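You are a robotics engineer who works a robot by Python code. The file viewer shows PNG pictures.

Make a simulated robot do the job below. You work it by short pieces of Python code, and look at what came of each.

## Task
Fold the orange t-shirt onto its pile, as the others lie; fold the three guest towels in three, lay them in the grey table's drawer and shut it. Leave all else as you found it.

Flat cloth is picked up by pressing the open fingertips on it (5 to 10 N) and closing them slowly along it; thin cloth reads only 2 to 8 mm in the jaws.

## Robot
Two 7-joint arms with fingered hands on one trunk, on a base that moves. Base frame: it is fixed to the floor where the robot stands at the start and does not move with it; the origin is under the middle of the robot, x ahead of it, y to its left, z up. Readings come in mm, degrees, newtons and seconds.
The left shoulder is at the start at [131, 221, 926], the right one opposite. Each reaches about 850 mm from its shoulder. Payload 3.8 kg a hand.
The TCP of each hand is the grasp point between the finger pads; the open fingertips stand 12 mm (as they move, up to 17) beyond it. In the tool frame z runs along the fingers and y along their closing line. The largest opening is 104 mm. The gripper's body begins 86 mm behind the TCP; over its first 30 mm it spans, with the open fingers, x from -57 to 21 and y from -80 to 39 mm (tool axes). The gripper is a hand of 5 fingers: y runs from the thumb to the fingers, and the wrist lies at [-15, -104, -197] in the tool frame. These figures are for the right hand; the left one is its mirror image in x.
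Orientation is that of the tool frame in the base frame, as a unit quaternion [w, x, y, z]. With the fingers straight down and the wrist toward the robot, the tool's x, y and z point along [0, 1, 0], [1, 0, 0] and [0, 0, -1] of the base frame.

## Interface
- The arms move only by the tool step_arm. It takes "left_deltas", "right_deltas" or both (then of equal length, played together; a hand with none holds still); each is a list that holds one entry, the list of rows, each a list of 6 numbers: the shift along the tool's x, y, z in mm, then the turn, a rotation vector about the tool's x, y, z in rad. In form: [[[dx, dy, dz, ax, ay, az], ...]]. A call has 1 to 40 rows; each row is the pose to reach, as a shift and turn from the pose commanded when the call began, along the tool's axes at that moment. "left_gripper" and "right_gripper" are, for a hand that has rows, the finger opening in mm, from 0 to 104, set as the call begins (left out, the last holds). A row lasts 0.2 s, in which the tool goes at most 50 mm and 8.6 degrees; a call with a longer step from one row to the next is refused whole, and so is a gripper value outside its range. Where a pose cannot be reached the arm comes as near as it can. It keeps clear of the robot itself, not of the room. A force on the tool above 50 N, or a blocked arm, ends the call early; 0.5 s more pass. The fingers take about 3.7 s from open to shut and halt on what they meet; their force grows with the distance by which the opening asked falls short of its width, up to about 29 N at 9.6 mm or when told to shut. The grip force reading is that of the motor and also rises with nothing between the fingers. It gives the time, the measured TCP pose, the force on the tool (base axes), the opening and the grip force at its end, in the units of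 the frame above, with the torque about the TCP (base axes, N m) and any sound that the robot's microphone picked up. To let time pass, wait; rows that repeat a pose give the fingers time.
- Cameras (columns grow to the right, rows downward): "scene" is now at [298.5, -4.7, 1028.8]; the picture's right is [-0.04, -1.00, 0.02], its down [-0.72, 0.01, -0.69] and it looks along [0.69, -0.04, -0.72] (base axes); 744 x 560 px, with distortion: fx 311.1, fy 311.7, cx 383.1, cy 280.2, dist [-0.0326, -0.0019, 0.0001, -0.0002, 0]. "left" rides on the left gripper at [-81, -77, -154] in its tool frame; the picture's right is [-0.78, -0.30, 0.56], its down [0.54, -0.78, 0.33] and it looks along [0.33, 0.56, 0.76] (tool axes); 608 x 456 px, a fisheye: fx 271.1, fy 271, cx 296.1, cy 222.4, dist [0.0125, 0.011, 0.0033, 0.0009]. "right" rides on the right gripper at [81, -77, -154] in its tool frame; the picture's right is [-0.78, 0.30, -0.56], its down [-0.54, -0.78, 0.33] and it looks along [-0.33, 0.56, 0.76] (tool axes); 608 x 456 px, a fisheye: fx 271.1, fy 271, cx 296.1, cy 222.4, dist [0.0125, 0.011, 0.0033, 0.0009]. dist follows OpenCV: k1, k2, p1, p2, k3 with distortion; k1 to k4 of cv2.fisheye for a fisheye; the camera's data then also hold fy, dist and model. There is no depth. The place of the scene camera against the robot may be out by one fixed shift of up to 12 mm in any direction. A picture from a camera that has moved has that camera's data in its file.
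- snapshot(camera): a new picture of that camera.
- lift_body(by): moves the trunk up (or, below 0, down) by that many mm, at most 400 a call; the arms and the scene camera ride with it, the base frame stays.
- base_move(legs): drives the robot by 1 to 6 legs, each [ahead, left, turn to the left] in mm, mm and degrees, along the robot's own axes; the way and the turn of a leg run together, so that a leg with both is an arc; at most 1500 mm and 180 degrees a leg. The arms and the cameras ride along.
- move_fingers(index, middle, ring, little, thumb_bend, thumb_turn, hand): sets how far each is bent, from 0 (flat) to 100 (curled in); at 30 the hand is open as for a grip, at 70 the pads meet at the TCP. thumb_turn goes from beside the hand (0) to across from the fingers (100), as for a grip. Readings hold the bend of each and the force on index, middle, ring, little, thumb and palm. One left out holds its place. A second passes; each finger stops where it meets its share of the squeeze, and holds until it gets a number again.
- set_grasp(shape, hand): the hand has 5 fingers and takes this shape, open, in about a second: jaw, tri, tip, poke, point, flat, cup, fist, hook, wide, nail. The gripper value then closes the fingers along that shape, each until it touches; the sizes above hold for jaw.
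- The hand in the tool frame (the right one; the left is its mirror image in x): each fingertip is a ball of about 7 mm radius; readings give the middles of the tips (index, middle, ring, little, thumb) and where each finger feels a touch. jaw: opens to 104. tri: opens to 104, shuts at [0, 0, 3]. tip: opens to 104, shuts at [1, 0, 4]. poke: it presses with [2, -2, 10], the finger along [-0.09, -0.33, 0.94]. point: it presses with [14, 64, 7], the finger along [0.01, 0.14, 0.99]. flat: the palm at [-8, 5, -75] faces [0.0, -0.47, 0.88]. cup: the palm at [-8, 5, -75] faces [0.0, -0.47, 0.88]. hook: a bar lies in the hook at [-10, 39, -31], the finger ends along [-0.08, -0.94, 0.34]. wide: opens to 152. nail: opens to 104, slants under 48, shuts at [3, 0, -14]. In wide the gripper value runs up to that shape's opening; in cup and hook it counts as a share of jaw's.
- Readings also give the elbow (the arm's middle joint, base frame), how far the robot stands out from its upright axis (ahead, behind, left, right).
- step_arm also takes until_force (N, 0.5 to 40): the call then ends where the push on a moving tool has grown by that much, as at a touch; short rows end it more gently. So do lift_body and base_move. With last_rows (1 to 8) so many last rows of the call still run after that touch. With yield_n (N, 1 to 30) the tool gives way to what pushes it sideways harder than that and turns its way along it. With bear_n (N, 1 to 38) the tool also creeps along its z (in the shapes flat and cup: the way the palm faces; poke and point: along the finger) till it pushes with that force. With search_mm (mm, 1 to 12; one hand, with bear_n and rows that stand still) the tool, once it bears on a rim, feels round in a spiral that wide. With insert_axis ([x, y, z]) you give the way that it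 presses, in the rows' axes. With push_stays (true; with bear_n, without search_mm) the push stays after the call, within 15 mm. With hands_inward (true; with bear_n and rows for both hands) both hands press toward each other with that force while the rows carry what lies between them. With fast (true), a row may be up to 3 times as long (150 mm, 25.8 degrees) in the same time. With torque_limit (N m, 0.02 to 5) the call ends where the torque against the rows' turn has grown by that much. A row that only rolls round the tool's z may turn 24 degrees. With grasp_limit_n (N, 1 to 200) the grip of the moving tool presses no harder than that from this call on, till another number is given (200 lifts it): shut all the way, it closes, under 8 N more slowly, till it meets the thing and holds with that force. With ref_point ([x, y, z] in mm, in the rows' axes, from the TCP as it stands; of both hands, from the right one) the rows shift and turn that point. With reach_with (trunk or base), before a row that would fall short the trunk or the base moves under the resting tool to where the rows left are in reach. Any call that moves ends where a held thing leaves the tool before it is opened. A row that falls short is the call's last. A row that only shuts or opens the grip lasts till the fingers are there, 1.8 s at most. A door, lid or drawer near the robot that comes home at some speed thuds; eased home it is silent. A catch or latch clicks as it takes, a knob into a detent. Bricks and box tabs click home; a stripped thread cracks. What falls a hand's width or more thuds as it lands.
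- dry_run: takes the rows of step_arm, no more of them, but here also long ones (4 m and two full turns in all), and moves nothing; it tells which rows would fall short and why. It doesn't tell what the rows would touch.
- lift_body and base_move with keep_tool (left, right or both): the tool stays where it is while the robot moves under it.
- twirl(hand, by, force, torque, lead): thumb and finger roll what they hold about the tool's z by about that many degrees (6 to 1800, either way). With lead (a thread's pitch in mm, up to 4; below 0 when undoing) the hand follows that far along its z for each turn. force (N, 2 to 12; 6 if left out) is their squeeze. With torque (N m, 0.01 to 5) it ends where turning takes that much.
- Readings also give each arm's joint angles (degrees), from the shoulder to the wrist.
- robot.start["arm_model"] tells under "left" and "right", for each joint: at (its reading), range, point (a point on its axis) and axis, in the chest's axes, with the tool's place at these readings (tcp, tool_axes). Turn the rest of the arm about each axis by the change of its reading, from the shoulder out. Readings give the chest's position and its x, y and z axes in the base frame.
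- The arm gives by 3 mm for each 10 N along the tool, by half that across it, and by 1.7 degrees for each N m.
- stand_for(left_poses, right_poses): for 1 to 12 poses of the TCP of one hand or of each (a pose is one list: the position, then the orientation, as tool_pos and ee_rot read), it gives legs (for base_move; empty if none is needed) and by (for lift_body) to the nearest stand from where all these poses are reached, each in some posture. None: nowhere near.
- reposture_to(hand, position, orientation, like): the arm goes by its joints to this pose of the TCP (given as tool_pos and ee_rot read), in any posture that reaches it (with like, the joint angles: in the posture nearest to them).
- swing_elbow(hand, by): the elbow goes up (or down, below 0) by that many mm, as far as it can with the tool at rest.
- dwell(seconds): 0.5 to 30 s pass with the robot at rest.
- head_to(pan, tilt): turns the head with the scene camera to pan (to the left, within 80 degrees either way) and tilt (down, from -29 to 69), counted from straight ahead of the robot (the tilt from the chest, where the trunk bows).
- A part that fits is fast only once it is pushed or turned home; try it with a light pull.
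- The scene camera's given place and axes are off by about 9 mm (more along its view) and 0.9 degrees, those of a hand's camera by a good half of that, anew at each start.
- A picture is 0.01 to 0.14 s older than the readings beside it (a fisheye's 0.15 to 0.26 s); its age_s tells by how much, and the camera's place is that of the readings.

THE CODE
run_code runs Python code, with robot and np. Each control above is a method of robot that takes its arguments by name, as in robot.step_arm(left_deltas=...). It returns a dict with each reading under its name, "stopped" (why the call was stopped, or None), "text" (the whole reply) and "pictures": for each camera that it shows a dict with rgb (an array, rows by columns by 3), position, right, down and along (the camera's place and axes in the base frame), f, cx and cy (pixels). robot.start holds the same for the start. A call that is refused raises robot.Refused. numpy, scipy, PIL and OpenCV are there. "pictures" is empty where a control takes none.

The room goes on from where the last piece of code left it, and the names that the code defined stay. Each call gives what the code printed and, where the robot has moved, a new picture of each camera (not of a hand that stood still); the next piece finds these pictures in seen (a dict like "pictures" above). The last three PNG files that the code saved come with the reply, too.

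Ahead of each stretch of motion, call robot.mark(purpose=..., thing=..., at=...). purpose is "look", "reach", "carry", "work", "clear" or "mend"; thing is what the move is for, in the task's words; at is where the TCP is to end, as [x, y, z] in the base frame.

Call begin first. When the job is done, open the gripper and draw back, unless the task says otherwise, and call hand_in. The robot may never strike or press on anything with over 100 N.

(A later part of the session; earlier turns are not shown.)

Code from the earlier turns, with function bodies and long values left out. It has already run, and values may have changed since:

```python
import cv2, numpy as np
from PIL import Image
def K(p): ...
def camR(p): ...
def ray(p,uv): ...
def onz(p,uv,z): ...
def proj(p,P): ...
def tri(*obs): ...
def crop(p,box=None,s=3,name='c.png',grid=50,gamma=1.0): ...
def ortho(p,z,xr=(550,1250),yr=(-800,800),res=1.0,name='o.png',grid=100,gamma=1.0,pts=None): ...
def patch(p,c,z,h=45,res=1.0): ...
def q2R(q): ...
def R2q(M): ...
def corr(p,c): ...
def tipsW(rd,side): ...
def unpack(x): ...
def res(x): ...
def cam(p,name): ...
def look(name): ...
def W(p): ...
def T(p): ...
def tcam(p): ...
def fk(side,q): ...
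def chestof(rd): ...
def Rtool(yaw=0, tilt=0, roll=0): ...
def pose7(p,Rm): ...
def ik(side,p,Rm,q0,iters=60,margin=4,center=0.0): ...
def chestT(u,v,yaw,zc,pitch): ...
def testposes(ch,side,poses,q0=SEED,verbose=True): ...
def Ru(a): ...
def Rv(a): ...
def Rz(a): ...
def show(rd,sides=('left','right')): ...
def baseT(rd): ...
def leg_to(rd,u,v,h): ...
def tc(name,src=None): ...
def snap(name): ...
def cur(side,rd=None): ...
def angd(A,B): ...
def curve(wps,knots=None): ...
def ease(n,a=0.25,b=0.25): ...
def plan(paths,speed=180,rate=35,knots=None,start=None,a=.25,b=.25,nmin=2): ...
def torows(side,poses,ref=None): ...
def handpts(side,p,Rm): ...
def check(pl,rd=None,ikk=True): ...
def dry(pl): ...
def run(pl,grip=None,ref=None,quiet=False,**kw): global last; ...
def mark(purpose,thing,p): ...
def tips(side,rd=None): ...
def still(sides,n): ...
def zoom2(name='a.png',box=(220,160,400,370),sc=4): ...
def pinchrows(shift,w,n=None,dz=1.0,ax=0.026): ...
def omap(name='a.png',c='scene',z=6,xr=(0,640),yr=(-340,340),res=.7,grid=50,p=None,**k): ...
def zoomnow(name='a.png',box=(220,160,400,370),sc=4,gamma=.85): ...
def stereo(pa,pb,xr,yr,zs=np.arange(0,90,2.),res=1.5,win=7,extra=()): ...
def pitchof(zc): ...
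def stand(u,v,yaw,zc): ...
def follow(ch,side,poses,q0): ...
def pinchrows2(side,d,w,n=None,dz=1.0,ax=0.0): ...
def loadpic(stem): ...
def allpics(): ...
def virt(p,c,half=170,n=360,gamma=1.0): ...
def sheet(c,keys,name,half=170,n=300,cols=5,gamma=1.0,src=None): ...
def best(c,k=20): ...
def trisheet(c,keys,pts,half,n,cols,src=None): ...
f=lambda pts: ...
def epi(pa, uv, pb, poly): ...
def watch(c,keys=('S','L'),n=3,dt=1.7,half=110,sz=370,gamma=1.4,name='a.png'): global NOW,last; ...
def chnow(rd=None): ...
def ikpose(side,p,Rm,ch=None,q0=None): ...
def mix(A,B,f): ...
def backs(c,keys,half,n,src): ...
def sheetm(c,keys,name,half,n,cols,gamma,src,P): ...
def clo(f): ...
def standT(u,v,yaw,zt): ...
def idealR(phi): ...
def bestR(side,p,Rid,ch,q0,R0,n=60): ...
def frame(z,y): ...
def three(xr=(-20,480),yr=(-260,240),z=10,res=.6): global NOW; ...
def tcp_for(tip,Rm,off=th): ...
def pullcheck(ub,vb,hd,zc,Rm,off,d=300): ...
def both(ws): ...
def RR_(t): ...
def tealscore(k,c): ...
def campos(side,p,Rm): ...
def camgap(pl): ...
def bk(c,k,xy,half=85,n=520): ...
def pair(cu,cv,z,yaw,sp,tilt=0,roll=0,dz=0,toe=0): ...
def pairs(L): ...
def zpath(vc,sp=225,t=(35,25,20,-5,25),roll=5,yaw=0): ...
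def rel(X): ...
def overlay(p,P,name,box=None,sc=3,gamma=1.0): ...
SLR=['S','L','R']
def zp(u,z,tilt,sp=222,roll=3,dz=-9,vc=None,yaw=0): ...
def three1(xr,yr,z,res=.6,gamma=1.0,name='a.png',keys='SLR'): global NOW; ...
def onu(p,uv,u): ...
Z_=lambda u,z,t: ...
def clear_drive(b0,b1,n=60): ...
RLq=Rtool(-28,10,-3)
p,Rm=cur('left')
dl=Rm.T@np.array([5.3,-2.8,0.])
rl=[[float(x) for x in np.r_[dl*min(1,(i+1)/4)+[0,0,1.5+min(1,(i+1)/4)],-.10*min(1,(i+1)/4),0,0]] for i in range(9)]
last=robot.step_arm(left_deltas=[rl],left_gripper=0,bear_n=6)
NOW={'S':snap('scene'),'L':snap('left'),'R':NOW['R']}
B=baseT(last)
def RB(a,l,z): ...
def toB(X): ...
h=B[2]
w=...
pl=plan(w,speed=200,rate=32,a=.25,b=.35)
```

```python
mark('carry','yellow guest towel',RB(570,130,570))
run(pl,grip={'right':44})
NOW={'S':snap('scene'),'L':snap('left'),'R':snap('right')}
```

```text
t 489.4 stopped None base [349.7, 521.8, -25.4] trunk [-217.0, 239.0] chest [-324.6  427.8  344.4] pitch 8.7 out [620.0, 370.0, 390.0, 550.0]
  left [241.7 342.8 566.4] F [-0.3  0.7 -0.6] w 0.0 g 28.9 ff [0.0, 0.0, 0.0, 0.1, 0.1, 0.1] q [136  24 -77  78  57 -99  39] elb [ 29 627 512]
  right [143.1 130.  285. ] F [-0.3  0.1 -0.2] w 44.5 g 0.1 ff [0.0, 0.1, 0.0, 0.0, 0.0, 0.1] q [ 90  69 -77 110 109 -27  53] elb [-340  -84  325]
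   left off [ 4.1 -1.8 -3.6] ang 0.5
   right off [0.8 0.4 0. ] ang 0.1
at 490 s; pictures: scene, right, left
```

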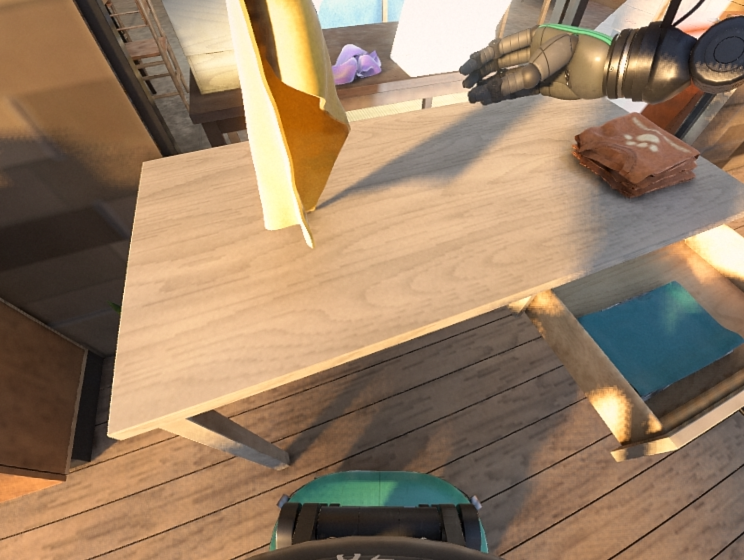

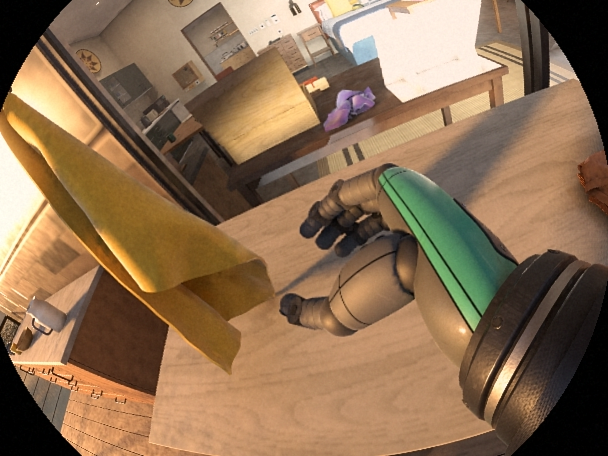

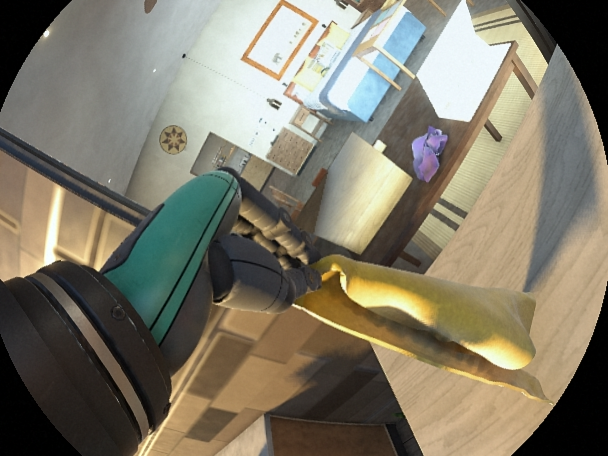

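```python
import time
time.sleep(2.5)
NOW={'S':snap('scene'),'L':snap('left'),'R':snap('right')};Y3=dict(NOW)
c=np.array([240,345,270.])
sheet(c,SLR,'a.png',300,640,3,.9,NOW)
sheet(c+[0,0,10],SLR,'b.png',110,640,3,.9,NOW)
zoomnow('c.png',box=(260,200,440,410))
```

```text
at 494 s; pictures: a.png, b.png, c.png
```

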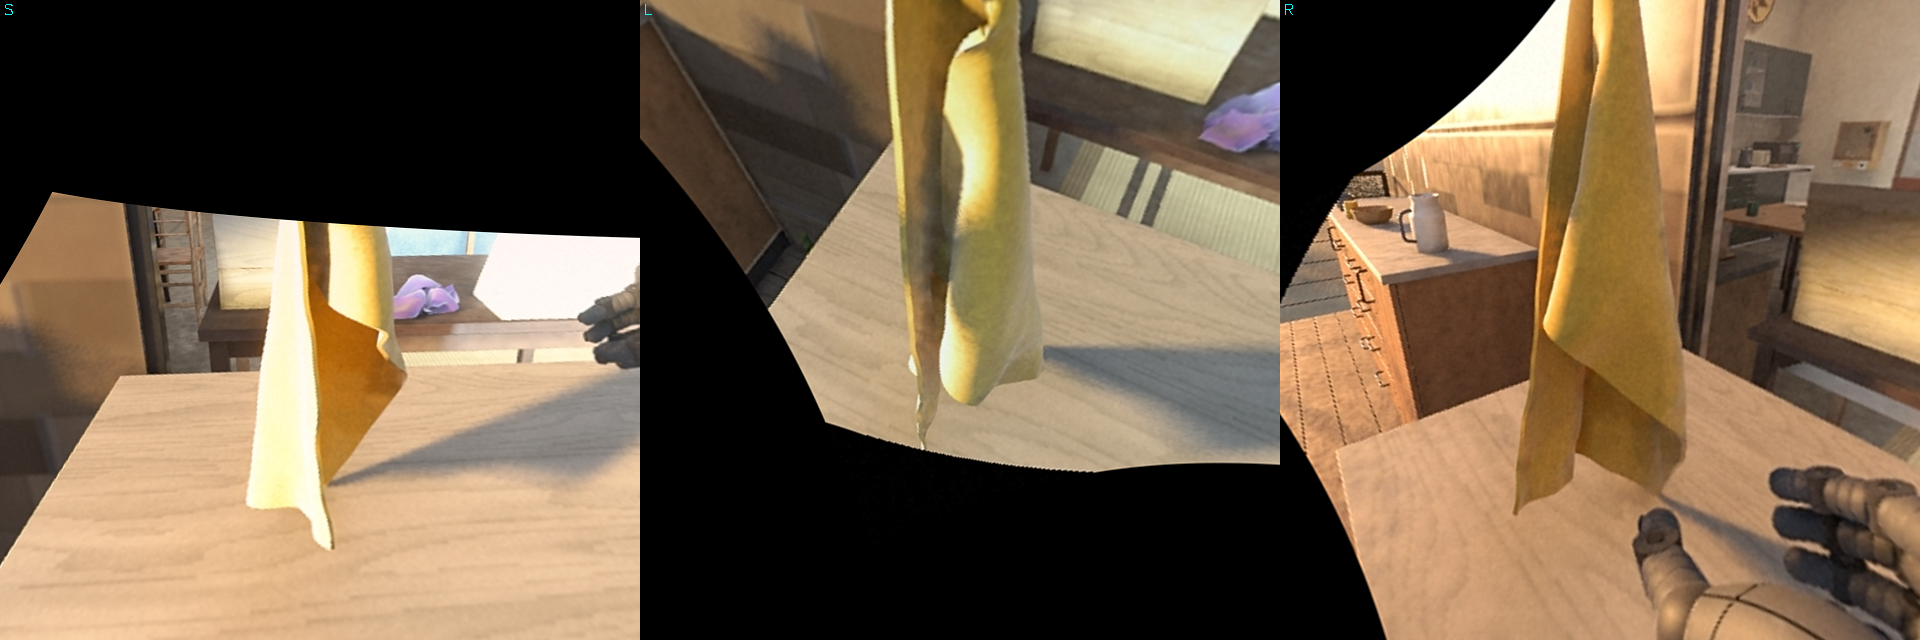

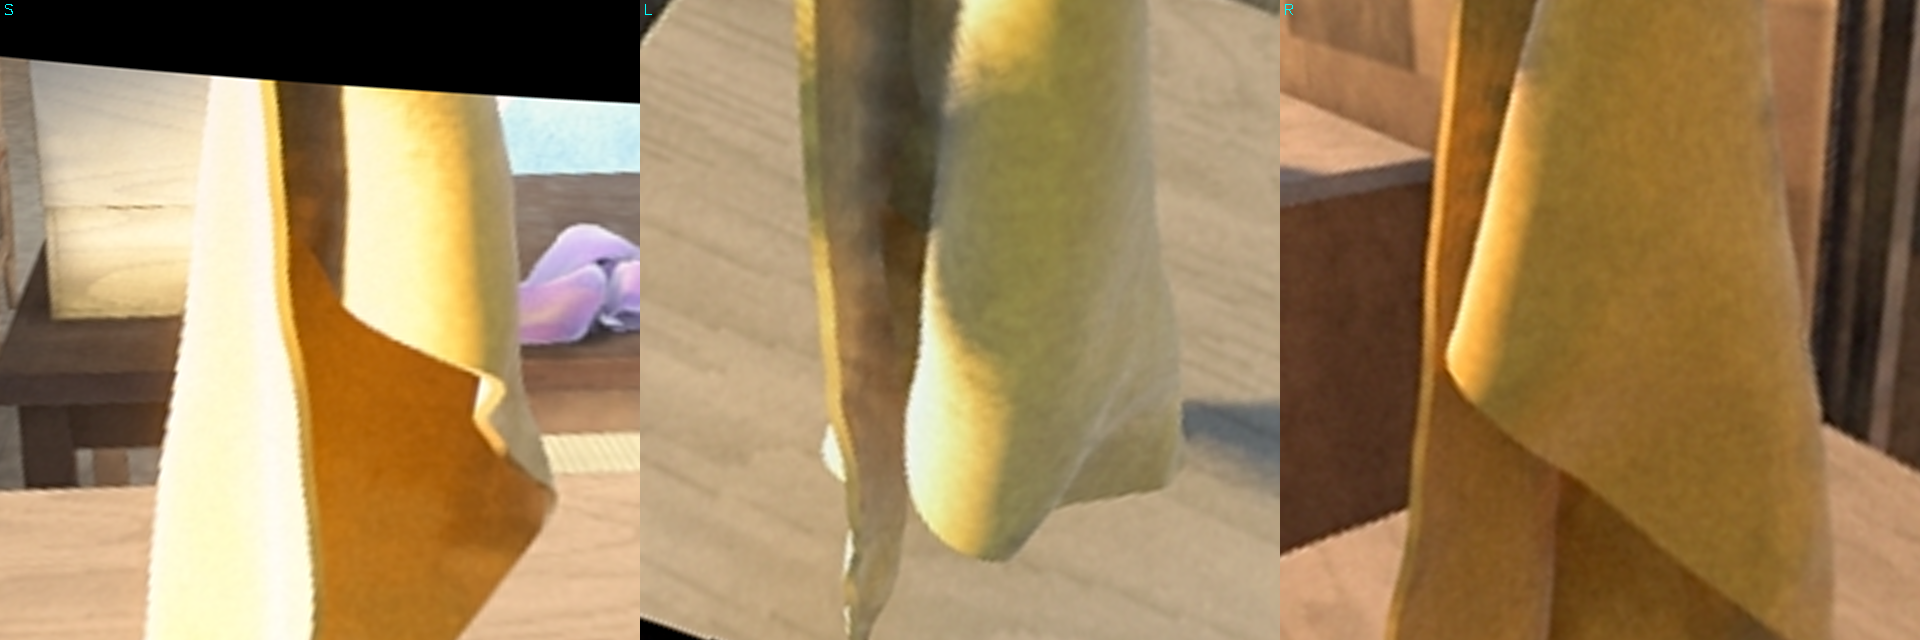

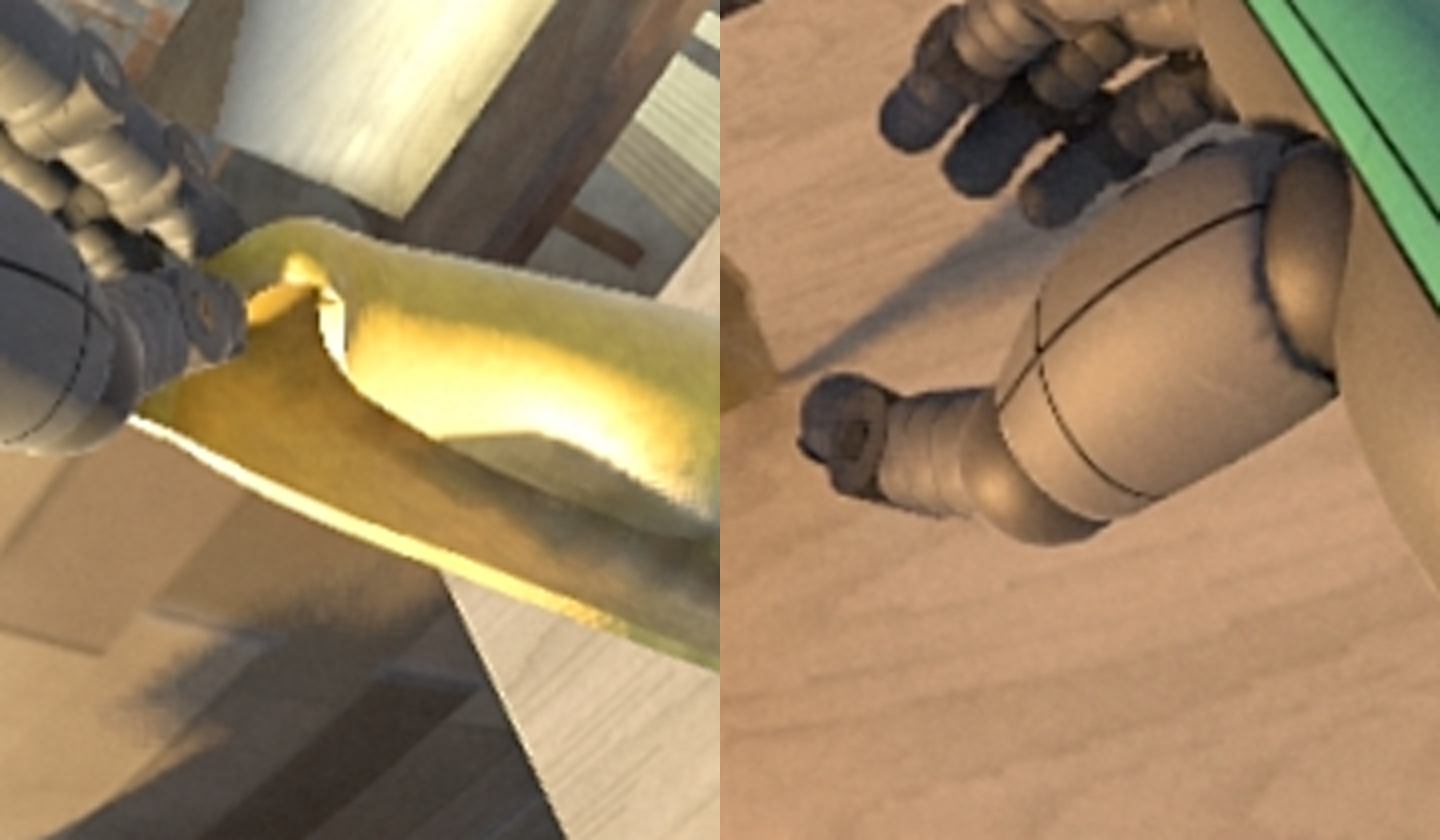

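```python
c=np.array([240,345,270.])
for nm,pts in [('G',[(332,548),(1516,515)]),('low',[(330,487),(1660,493)]),('roll',[(345,315),(975,403),(1545,330)]),('right',[(407,375),(1040,378),(1686,450)])]:
    X,e=trisheet(c,SLR,pts,300,640,3,NOW);print(nm,toB(X).round(),e)
qL=last['left_joint angles'];p0,R0=cur('left');ch=chnow()
for pos in [(570,130,570),(600,60,570),(540,200,570)]:
  for (y_,t_,r_) in [(0,25,50),(0,25,70),(-20,15,65),(-35,10,70),(-50,10,75),(-65,10,80),(-30,25,70)]:
    R1=Rtool(h+y_,t_,r_);p1=RB(*pos)
    we,mg,Q,El=follow(ch,'left',[(p0+(p1-p0)*f,mix(R0,R1,f)) for f in np.linspace(0,1,10)],qL)
    print(pos,(y_,t_,r_),round(we),Q[-1].round().astype(int),toB(El[-1]).round(),round(angd(R0,R1)))
```

```text
G [477.  90.  94.] [1.3, 1.3]
low [655. 144.   9.] [3.6, 3.6]
roll [517.  76. 295.] [17.5, 16.8, 5.2]
right [621.  46. 188.] [11.1, 7.0, 10.8]
(570, 130, 570) (0, 25, 50) 0 [ 141   13  -92   74   46 -108   30] [272. 260. 533.] 30
(570, 130, 570) (0, 25, 70) 0 [ 142    6 -103   71   39 -111   23] [274. 226. 534.] 50
(570, 130, 570) (-20, 15, 65) 0 [ 141   20  -91   85   47 -100   13] [265. 295. 530.] 43
(570, 130, 570) (-35, 10, 70) 0 [140  29 -88  95  49 -90   3] [257. 337. 518.] 53
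(570, 130, 570) (-50, 10, 75) 0 [137  39 -85 105  49 -77  -4] [245. 383. 494.] 62
(570, 130, 570) (-65, 10, 80) 0 [134  49 -82 111  51 -61 -12] [228. 424. 464.] 73
(570, 130, 570) (-30, 25, 70) 0 [140  29 -92  99  38 -92  20] [258. 338. 517.] 46
(600, 60, 570) (0, 25, 50) 0 [ 139   -5  -93   50   45 -102   27] [276. 170. 524.] 30
(600, 60, 570) (0, 25, 70) 0 [ 138  -13 -104   43   39 -104   18] [276. 129. 507.] 50
(600, 60, 570) (-20, 15, 65) 0 [140   5 -93  67  47 -96  12] [277. 217. 530.] 43
(600, 60, 570) (-35, 10, 70) 0 [139  14 -90  80  48 -88   4] [276. 266. 527.] 53
(600, 60, 570) (-50, 10, 75) 0 [137  25 -88  92  47 -76   0] [271. 319. 512.] 62
(600, 60, 570) (-65, 10, 80) 0 [134  35 -86 101  46 -61  -7] [263. 367. 488.] 73
(600, 60, 570) (-30, 25, 70) 0 [139  14 -94  84  38 -91  22] [277. 266. 526.] 46
(540, 200, 570) (0, 25, 50) 0 [ 142   28  -90   89   46 -110   29] [253. 332. 526.] 30
(540, 200, 570) (0, 25, 70) 0 [ 146   21 -104   89   41 -113   24] [251. 302. 543.] 50
(540, 200, 570) (-20, 15, 65) 0 [ 142   34  -89   98   48 -101   11] [242. 363. 517.] 43
(540, 200, 570) (-35, 10, 70) 0 [140  42 -85 106  51 -91  -1] [229. 398. 497.] 53
(540, 200, 570) (-50, 10, 75) 0 [137  53 -82 114  53 -76  -9] [209. 437. 467.] 62
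(540, 200, 570) (-65, 10, 80) 0 [133  63 -78 118  58 -59 -20] [183. 469. 433.] 73
(540, 200, 570) (-30, 25, 70) 0 [141  43 -89 111  39 -92  16] [228. 401. 495.] 46
at 494 s; pictures: none, as the robot has not moved
```

```python
pl=plan({'left':[(RB(585,125,575),Rtool(h-15,14,66))]},speed=80,rate=32,a=.3,b=.4)
check(pl)
mark('work','yellow guest towel',RB(585,125,575))
run(pl)
time.sleep(2.5)
NOW={'S':snap('scene'),'L':snap('left'),'R':snap('right')};Y4=dict(NOW)
c=RB(585,125,280)
sheet(c,SLR,'a.png',300,640,3,.9,NOW)
sheet(c,SLR,'b.png',110,640,3,.9,NOW)
```

```text
left rows 11 body zmin 517 ikerr 0 elbow zmin 513 qend [ 141   13  -94   75   46 -101   11]
t 496.7 stopped None base [349.7, 521.8, -25.4] trunk [-217.0, 239.0] chest [-324.5  428.   344.5] pitch 8.7 out [620.0, 370.0, 340.0, 550.0]
  left [250.5 335.1 574.6] F [ 0.2  0.2 -0.6] w 0.0 g 29.2 ff [0.0, 0.0, 0.0, 0.0, 0.0, 0.0] q [ 141   14  -93   76   46 -101   11] elb [ 10 579 532]
   left off [ 0.7  0.7 -0.4] ang 0.3
at 500 s; pictures: scene, left, a.png, b.png
```

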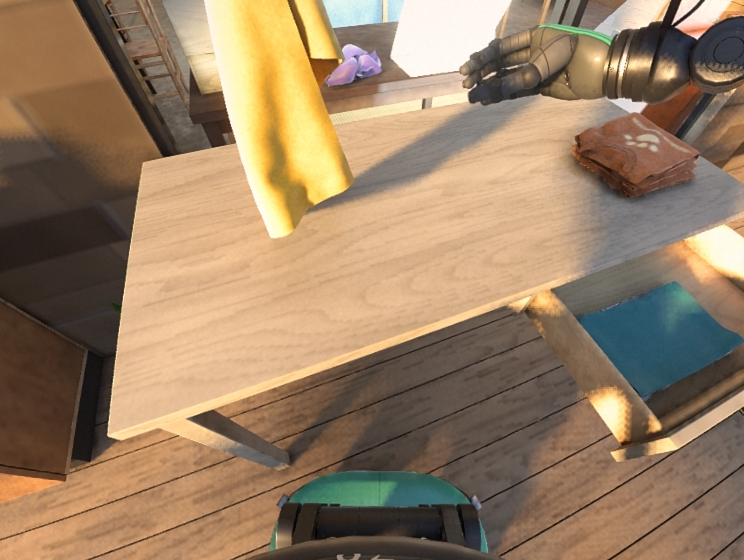

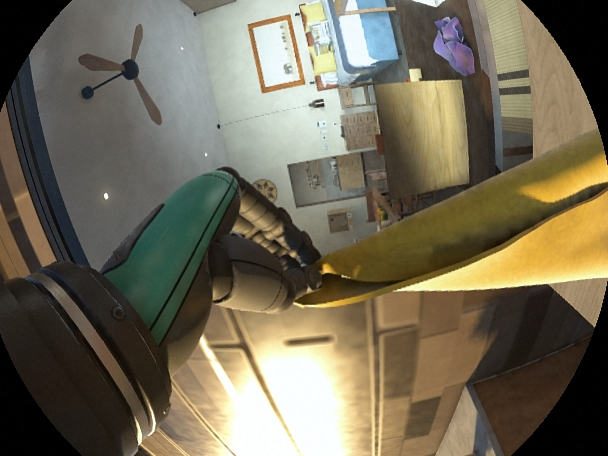

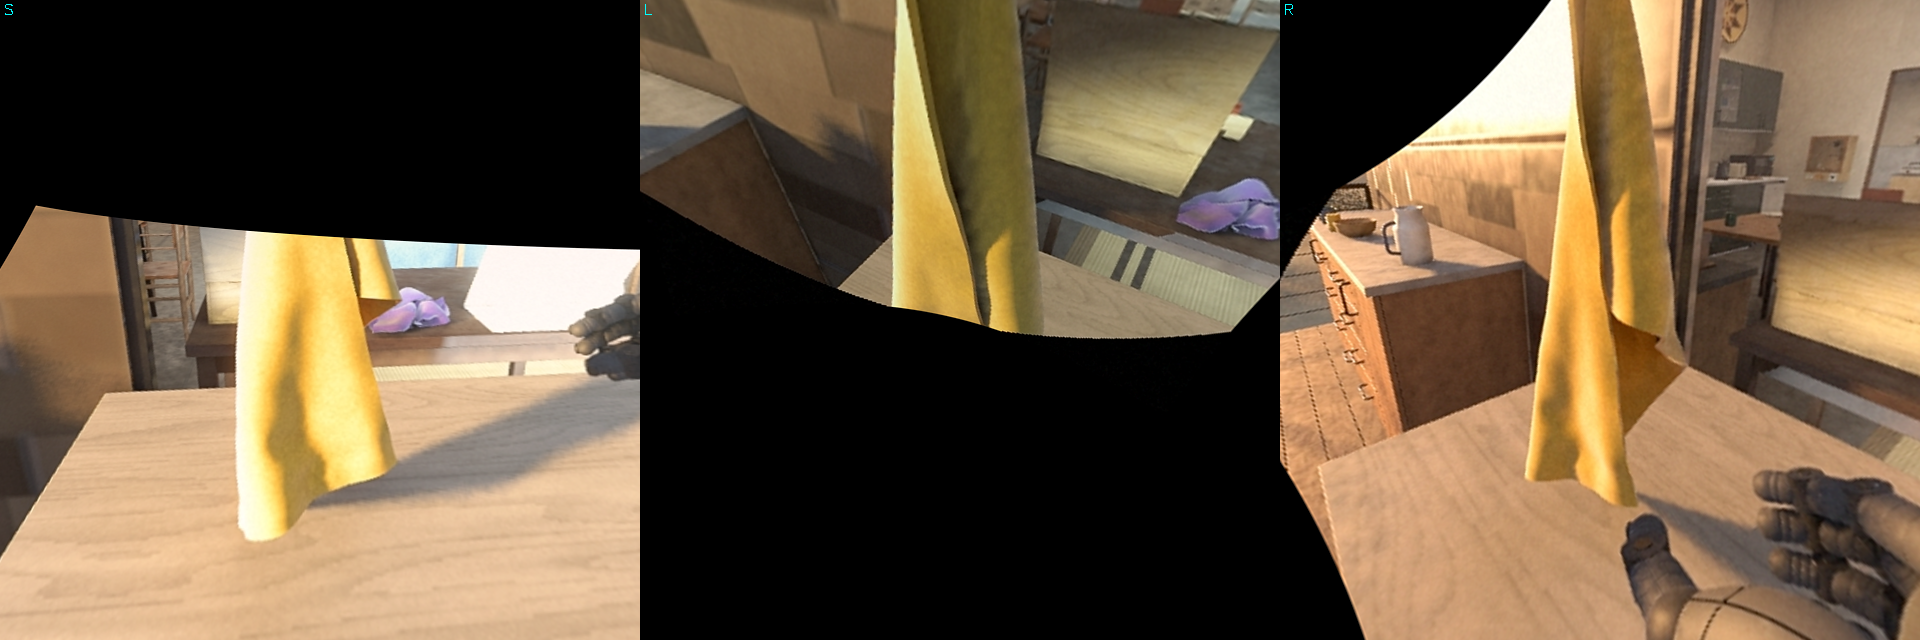

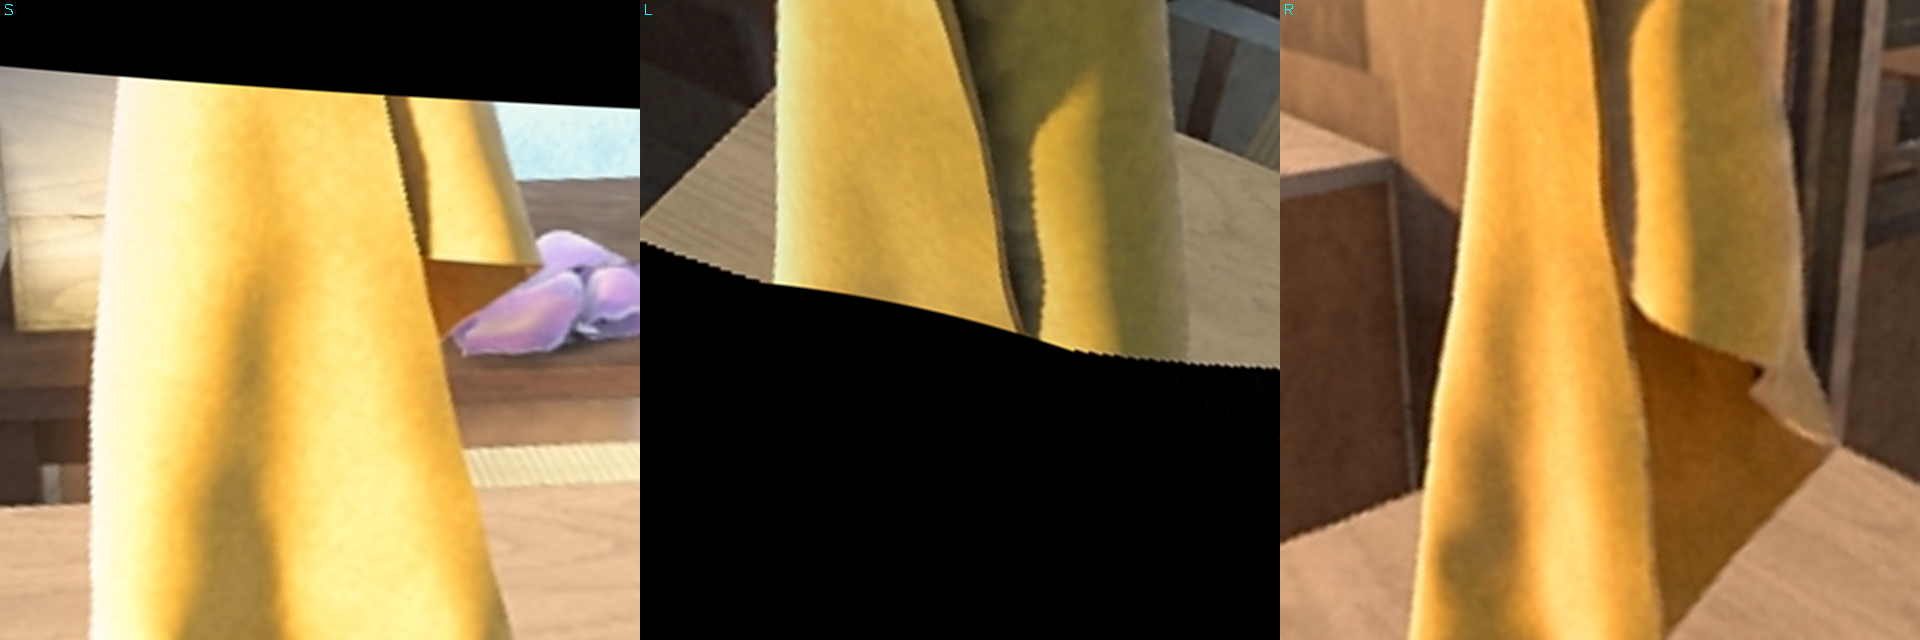

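```python
NOW={'S':snap('scene'),'L':NOW['L'],'R':snap('right')}
c=RB(560,80,120)
sheet(c,['S','R'],'a.png',130,700,2,1.1,NOW)
```

```text
at 501 s; pictures: a.png
```

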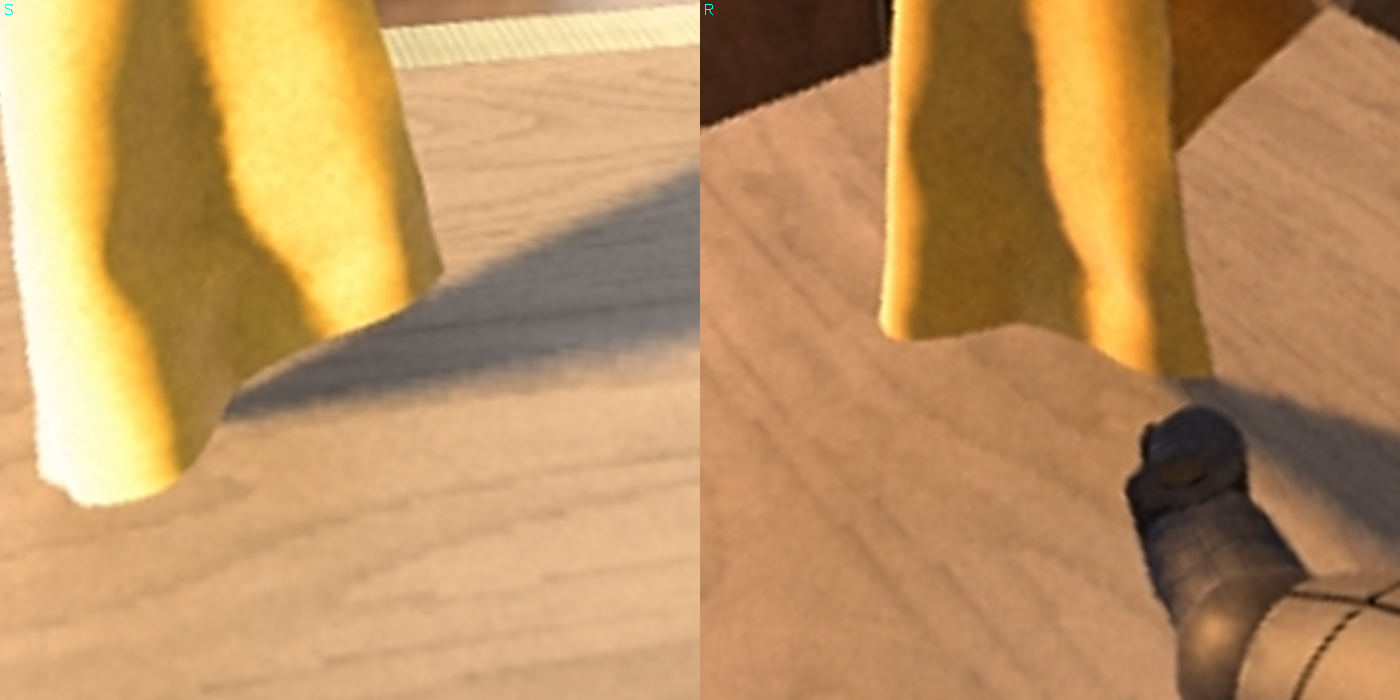

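```python
for nm,pts in [('G',[(444,272),(1215,378)]),('a',[(404,308),(1150,373)]),('b',[(325,340),(1085,347)]),('c',[(178,472),(912,339)])]:
    X,e=trisheet(c,['S','R'],pts,130,700,2,NOW);print(nm,toB(X).round(),e)
bS=virt(NOW['S'],c,130,700)[1];bR=virt(NOW['R'],c,130,700)[1]
for q in [(428,210),(410,130),(385,35)]: print(toB(epi(NOW['S'],bS(*q),NOW['R'],[bR(*x) for x in [(515,378),(495,280),(476,155),(468,0)]])[0]).round())
qR=last['right_joint angles'];qL=last['left_joint angles'];ch=chnow()
for F_ in [(130,430),(130,350),(200,430),(200,330)]:
    for y_,t_ in [(-90,10),(-70,10),(-55,10)]:
        e,q,el=ikpose('right',(F_[0],F_[1],16),Rtool(y_,t_),ch,[71,2,-83,89,28,-103,112]);print(F_,toB(np.r_[F_,0]).round(),y_,round(e),q.round().astype(int),toB(el).round())
```

```text
G [615.  51. 120.] [1.3, 1.3]
a [595.  64. 115.] [1.2, 1.2]
b [578.  92. 107.] [1.8, 1.8]
c [516. 135.  87.] [1.6, 1.6]
[608.  59. 154.]
[601.  66. 191.]
[598.  75. 229.]
(130, 430) [439. 170.   0.] -90 63 [  85  -20 -100   62   58 -112  150] [311. -92. 270.]
(130, 430) [439. 170.   0.] -70 29 [  80  -20  -98   67   41 -112  133] [305. -91. 250.]
(130, 430) [439. 170.   0.] -55 0 [  78  -20  -98   70   34 -110  122] [303. -92. 243.]
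(130, 350) [468.  96.   0.] -90 7 [  90  -20 -108   58   66 -112  147] [316. -92. 290.]
(130, 350) [468.  96.   0.] -70 0 [  91  -13 -108   74   56 -108  137] [ 329. -123.  292.]
(130, 350) [468.  96.   0.] -55 0 [  86   -6 -103   85   40 -107  125] [ 335. -162.  267.]
(200, 430) [504. 196.   0.] -90 114 [  76  -20  -87   50   37 -112  139] [301. -91. 240.]
(200, 430) [504. 196.   0.] -70 74 [  81  -20  -98   55   41 -105  127] [307. -91. 257.]
(200, 430) [504. 196.   0.] -55 40 [  72  -20  -88   58   20 -103  109] [293. -91. 223.]
(200, 330) [540. 103.   0.] -90 37 [  78  -20  -86   43   33 -112  129] [303. -91. 246.]
(200, 330) [540. 103.   0.] -70 0 [  77  -18  -89   52   27 -106  116] [ 306. -103.  240.]
(200, 330) [540. 103.   0.] -55 0 [  76   -9  -90   68   24 -102  108] [ 319. -146.  231.]
at 501 s; pictures: none, as the robot has not moved
```

```python
q0=[85,-6,-103,85,40,-107,125]
for a_,l_ in [(450,100),(450,50),(450,0),(420,50),(420,0),(490,50),(490,0),(490,-40)]:
    o=[]
    for y_,t_ in [(-85,8),(-75,8),(-65,8),(-55,8),(-85,16),(-75,16),(-65,16)]:
        e,q,el=ikpose('right',RB(a_,l_,16),Rtool(h+y_,t_),ch,q0);o.append((round(e),int(q[1]),int(q[5])))
    print((a_,l_),RB(a_,l_,0)[:2].round(),o)
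for a_,l_,z_ in [(700,-300,120),(720,-330,120),(740,-330,120),(720,-380,120),(720,-330,40),(750,-330,120)]:
    e,q,el=ikpose('right',RB(a_,l_,z_),Rtool(h,25),ch,qR);print('G',(a_,l_,z_),RB(a_,l_,0)[:2].round(),round(e),q.round().astype(int))
for a_,l_,z_ in [(640,80,130),(670,60,130),(700,60,100)]:
    e,q,el=ikpose('left',RB(a_,l_,z_),Rtool(h-65,10),ch,[69,59,-63,86,87,-81,16]);print('Q',(a_,l_,z_),round(e),q.round().astype(int),toB(el).round())
```

```text
(450, 100) [115. 361.] [(23, -20, -112), (11, -20, -112), (0, -19, -111), (0, -15, -109), (51, -20, -112), (38, -20, -112), (23, -20, -112)]
(450, 50) [ 97. 314.] [(0, -15, -110), (0, -13, -108), (0, -10, -107), (0, -6, -107), (15, -20, -112), (2, -20, -112), (0, -16, -111)]
(450, 0) [ 78. 268.] [(0, -7, -106), (0, -4, -106), (0, -1, -105), (0, 2, -106), (0, -13, -111), (0, -11, -110), (0, -7, -109)]
(420, 50) [ 69. 325.] [(0, -15, -109), (0, -13, -107), (0, -10, -107), (0, -7, -106), (11, -20, -112), (1, -20, -112), (0, -16, -111)]
(420, 0) [ 50. 279.] [(40, -1, -112), (0, -5, -104), (0, -2, -105), (0, 1, -105), (0, -18, -103), (0, -11, -109), (0, -9, -108)]
(490, 50) [134. 299.] [(0, -18, -111), (0, -14, -110), (0, -10, -107), (0, -6, -106), (22, -20, -112), (6, -20, -112), (0, -16, -111)]
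(490, 0) [116. 253.] [(0, -8, -108), (0, -4, -107), (0, -1, -105), (0, 2, -105), (0, -15, -111), (0, -11, -111), (0, -7, -110)]
(490, -40) [101. 216.] [(0, 0, -107), (0, 2, -106), (0, 6, -106), (0, 10, -105), (0, -7, -111), (0, -3, -110), (0, 0, -108)]
G (700, -300, 120) [ 201. -103.] 0 [ 83  59 -82  89  33 -36  59]
G (720, -330, 120) [ 209. -138.] 0 [ 83  58 -82  81  39 -31  50]
G (740, -330, 120) [ 227. -146.] 0 [ 84  54 -82  75  42 -30  46]
G (720, -380, 120) [ 190. -185.] 0 [ 82  60 -80  77  50 -26  38]
G (720, -330, 40) [ 209. -138.] 0 [ 73  53 -80  75  26 -25  60]
G (750, -330, 120) [ 237. -149.] 0 [ 84  51 -82  72  44 -29  44]
Q (640, 80, 130) 0 [ 75  30 -55  70  90 -64 -38] [303. 350. 247.]
Q (670, 60, 130) 0 [ 78  22 -55  57  89 -65 -43] [323. 311. 257.]
Q (700, 60, 100) 0 [ 80  13 -53  39  90 -64 -54] [336. 268. 265.]
at 501 s; pictures: none, as the robot has not moved
```

```python
pl=plan({'left':[(RB(635,85,585),Rtool(h-55,18,42))],'right':[(RB(545,-90,215),Rtool(h-15,0,66)),(RB(530,-65,165),Rtool(h-28,0,68))]},speed=110,rate=28,a=.3,b=.4)
check(pl);dry(pl)
mark('reach','yellow guest towel',RB(530,-65,165))
run(pl)
time.sleep(3)
NOW={'S':snap('scene'),'L':snap('left'),'R':snap('right')}
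c=RB(590,50,150)
sheet(c,SLR,'a.png',150,640,3,1.0,NOW)
```

```text
left rows 14 body zmin 519 ikerr 0 elbow zmin 489 qend [130  26 -71  69  74 -69 -15]
right rows 14 body zmin 137 ikerr 0 elbow zmin 248 qend [ 60  63 -72 130   0 -44 150]
every row is in reach
left fingertips at the last pose, as now bent (base frame): [[960.0, 318.0, 1379.0], [973.0, 323.0, 1391.0], [979.0, 336.0, 1401.0], [981.0, 340.0, 1420.0], [961.0, 334.0, 1379.0]]
right fingertips at the last pose, as now bent (base frame): [[823.0, 215.0, 968.0], [817.0, 211.0, 953.0], [810.0, 204.0, 938.0], [798.0, 194.0, 929.0], [785.0, 261.0, 963.0]]
t 504.4 stopped None base [349.7, 521.8, -25.4] trunk [-217.0, 239.0] chest [-324.3  428.1  344.2] pitch 8.7 out [660.0, 370.0, 400.0, 540.0]
  left [281.1 279.4 585. ] F [-0.4  0.6 -0.9] w 0.0 g 29.0 ff [0.1, 0.0, 0.0, 0.0, 0.0, 0.0] q [130  26 -72  70  75 -69 -14] elb [ 44 634 490]
  right [129.5 177.3 164.7] F [-0.6  0.1 -0.1] w 44.5 g 0.0 ff [0.0, 0.1, 0.0, 0.0, 0.0, 0.0] q [ 59  63 -70 130   0 -43 150] elb [-341  -69  245]
   left off [-0.6  0.4  0. ] ang 0.5
   right off [ 0.4 -0.5 -0.3] ang 0.5
at 506 s; pictures: scene, right, left, a.png
```

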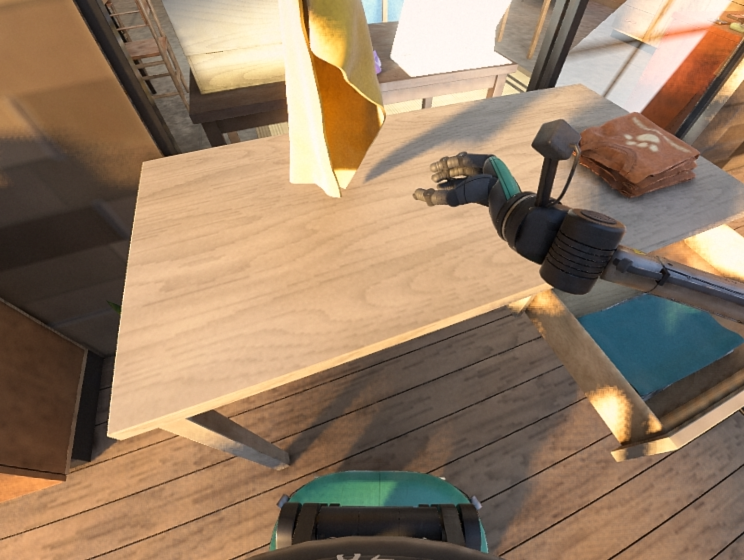

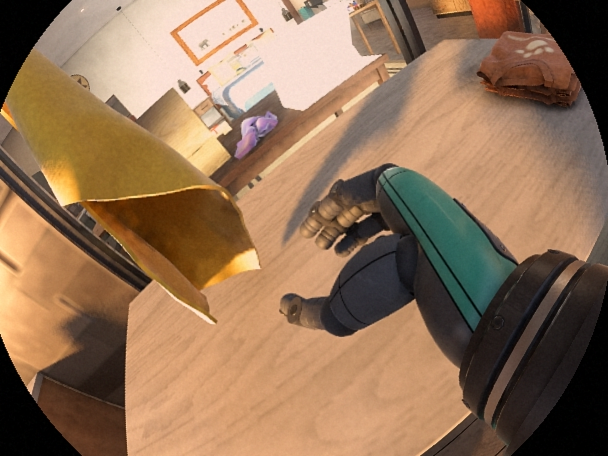

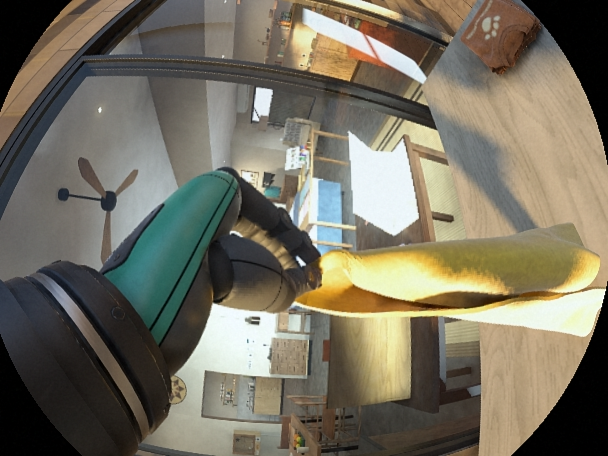

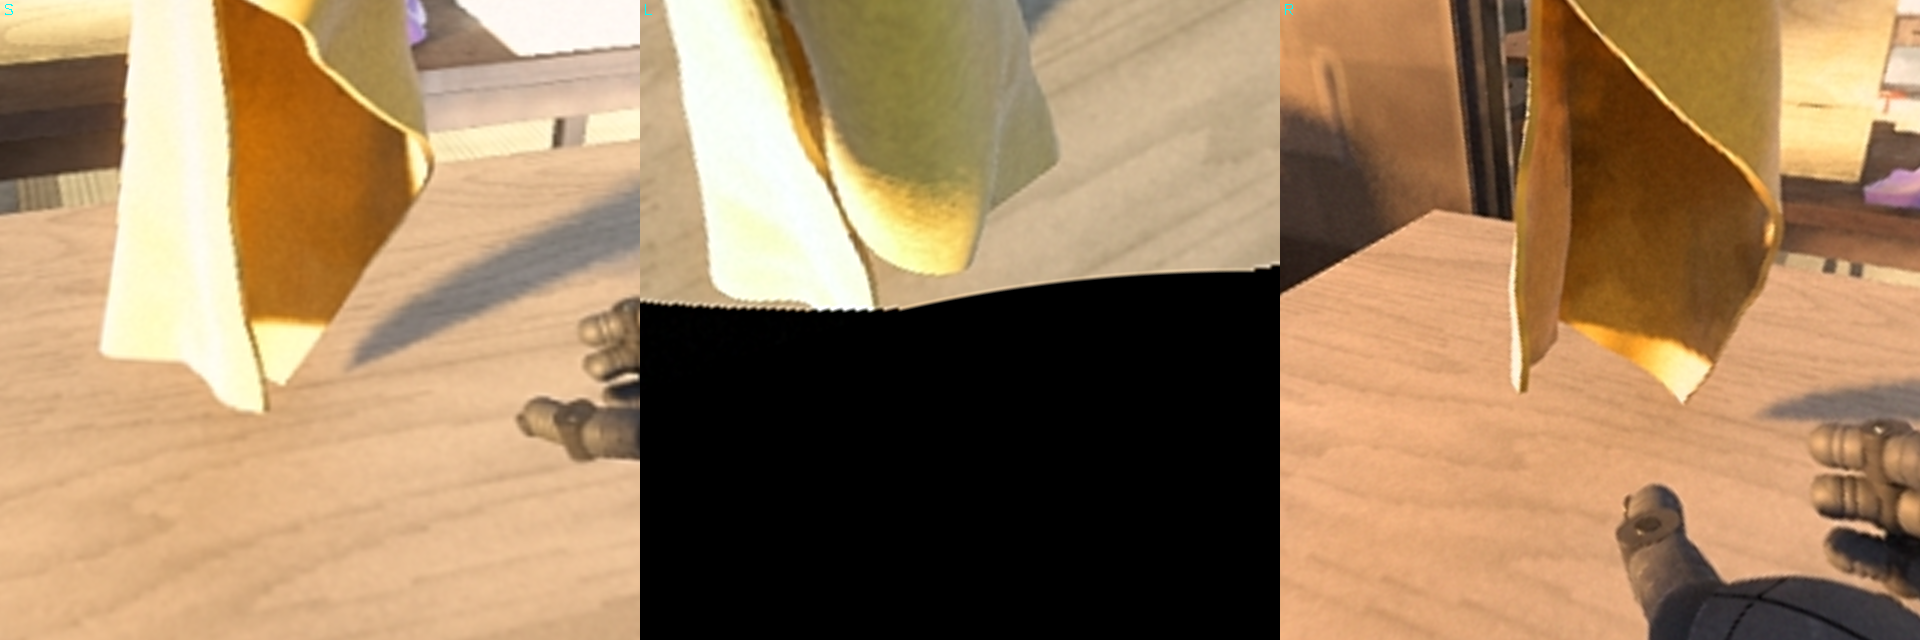

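```python
for nm,pts in [('G',[(265,412),(1525,392)]),('D',[(285,385),(1684,403)])]:
    X,e=trisheet(c,SLR,pts,150,640,3,NOW);print(nm,toB(X).round(),e)
bS=virt(NOW['S'],c,150,640)[1];bR=virt(NOW['R'],c,150,640)[1]
for q in [(260,370),(248,320),(238,250),(232,150)]: print('long',toB(epi(NOW['S'],bS(*q),NOW['R'],[bR(*x) for x in [(245,392),(243,330),(238,250),(240,180),(250,100),(250,0)]])[0]).round())
for q in [(225,403),(185,360),(103,355)]: print('short',toB(epi(NOW['S'],bS(*q),NOW['R'],[bR(*x) for x in [(240,392),(232,380),(250,368),(272,345),(280,322)]])[0]).round())
print(toB(NOW['R']['position']).round(),[toB(t).round().tolist() for t in tips('right')])
```

```text
G [561.  72. 114.] [1.5, 1.5]
D [722.  87.   8.] [1.1, 1.1]
long [563.  75. 138.]
long [568.  80. 162.]
long [574.  84. 195.]
long [584.  87. 238.]
short [581.  96. 104.]
short [631. 127.  91.]
short [697. 196.  42.]
[ 407. -123.  297.] [[559.0, -73.0, 169.0], [555.0, -80.0, 153.0], [553.0, -88.0, 139.0], [546.0, -104.0, 129.0], [505.0, -50.0, 164.0]]
at 506 s; pictures: none, as the robot has not moved
```

```python
RG=Rtool(h-36,0,70)
pl=plan({'right':[(RB(540,30,152),Rtool(h-34,0,70)),(RB(577,92,138),RG)]},speed=110,rate=28,a=.3,b=.45)
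check(pl);dry(pl)
mark('reach','yellow guest towel',RB(577,92,138))
run(pl)
time.sleep(1)
NOW={'S':snap('scene'),'L':NOW['L'],'R':snap('right')}
sheet(RB(575,88,138),['S','R'],'a.png',70,640,2,1.0,NOW)
```

```text
right rows 12 body zmin 108 ikerr 0 elbow zmin 168 qend [ 59  24 -75 107 -13 -64 151]
every row is in reach
right fingertips at the last pose, as now bent (base frame): [[930.0, 334.0, 941.0], [924.0, 331.0, 925.0], [916.0, 326.0, 911.0], [902.0, 317.0, 901.0], [899.0, 384.0, 936.0]]
t 509.0 stopped None base [349.7, 521.8, -25.4] trunk [-217.0, 239.0] chest [-324.6  428.1  344.8] pitch 8.7 out [660.0, 370.0, 400.0, 380.0]
  right [230.3 306.4 137.8] F [-0.8  0.3 -0.1] w 44.5 g 0.1 ff [0.1, 0.0, 0.0, 0.0, 0.0, 0.0] q [ 60  24 -76 107 -13 -64 152] elb [-196   40  172]
   right off [ 0.  -0.3 -0.2] ang 0.4
at 509 s; pictures: scene, right, a.png
```

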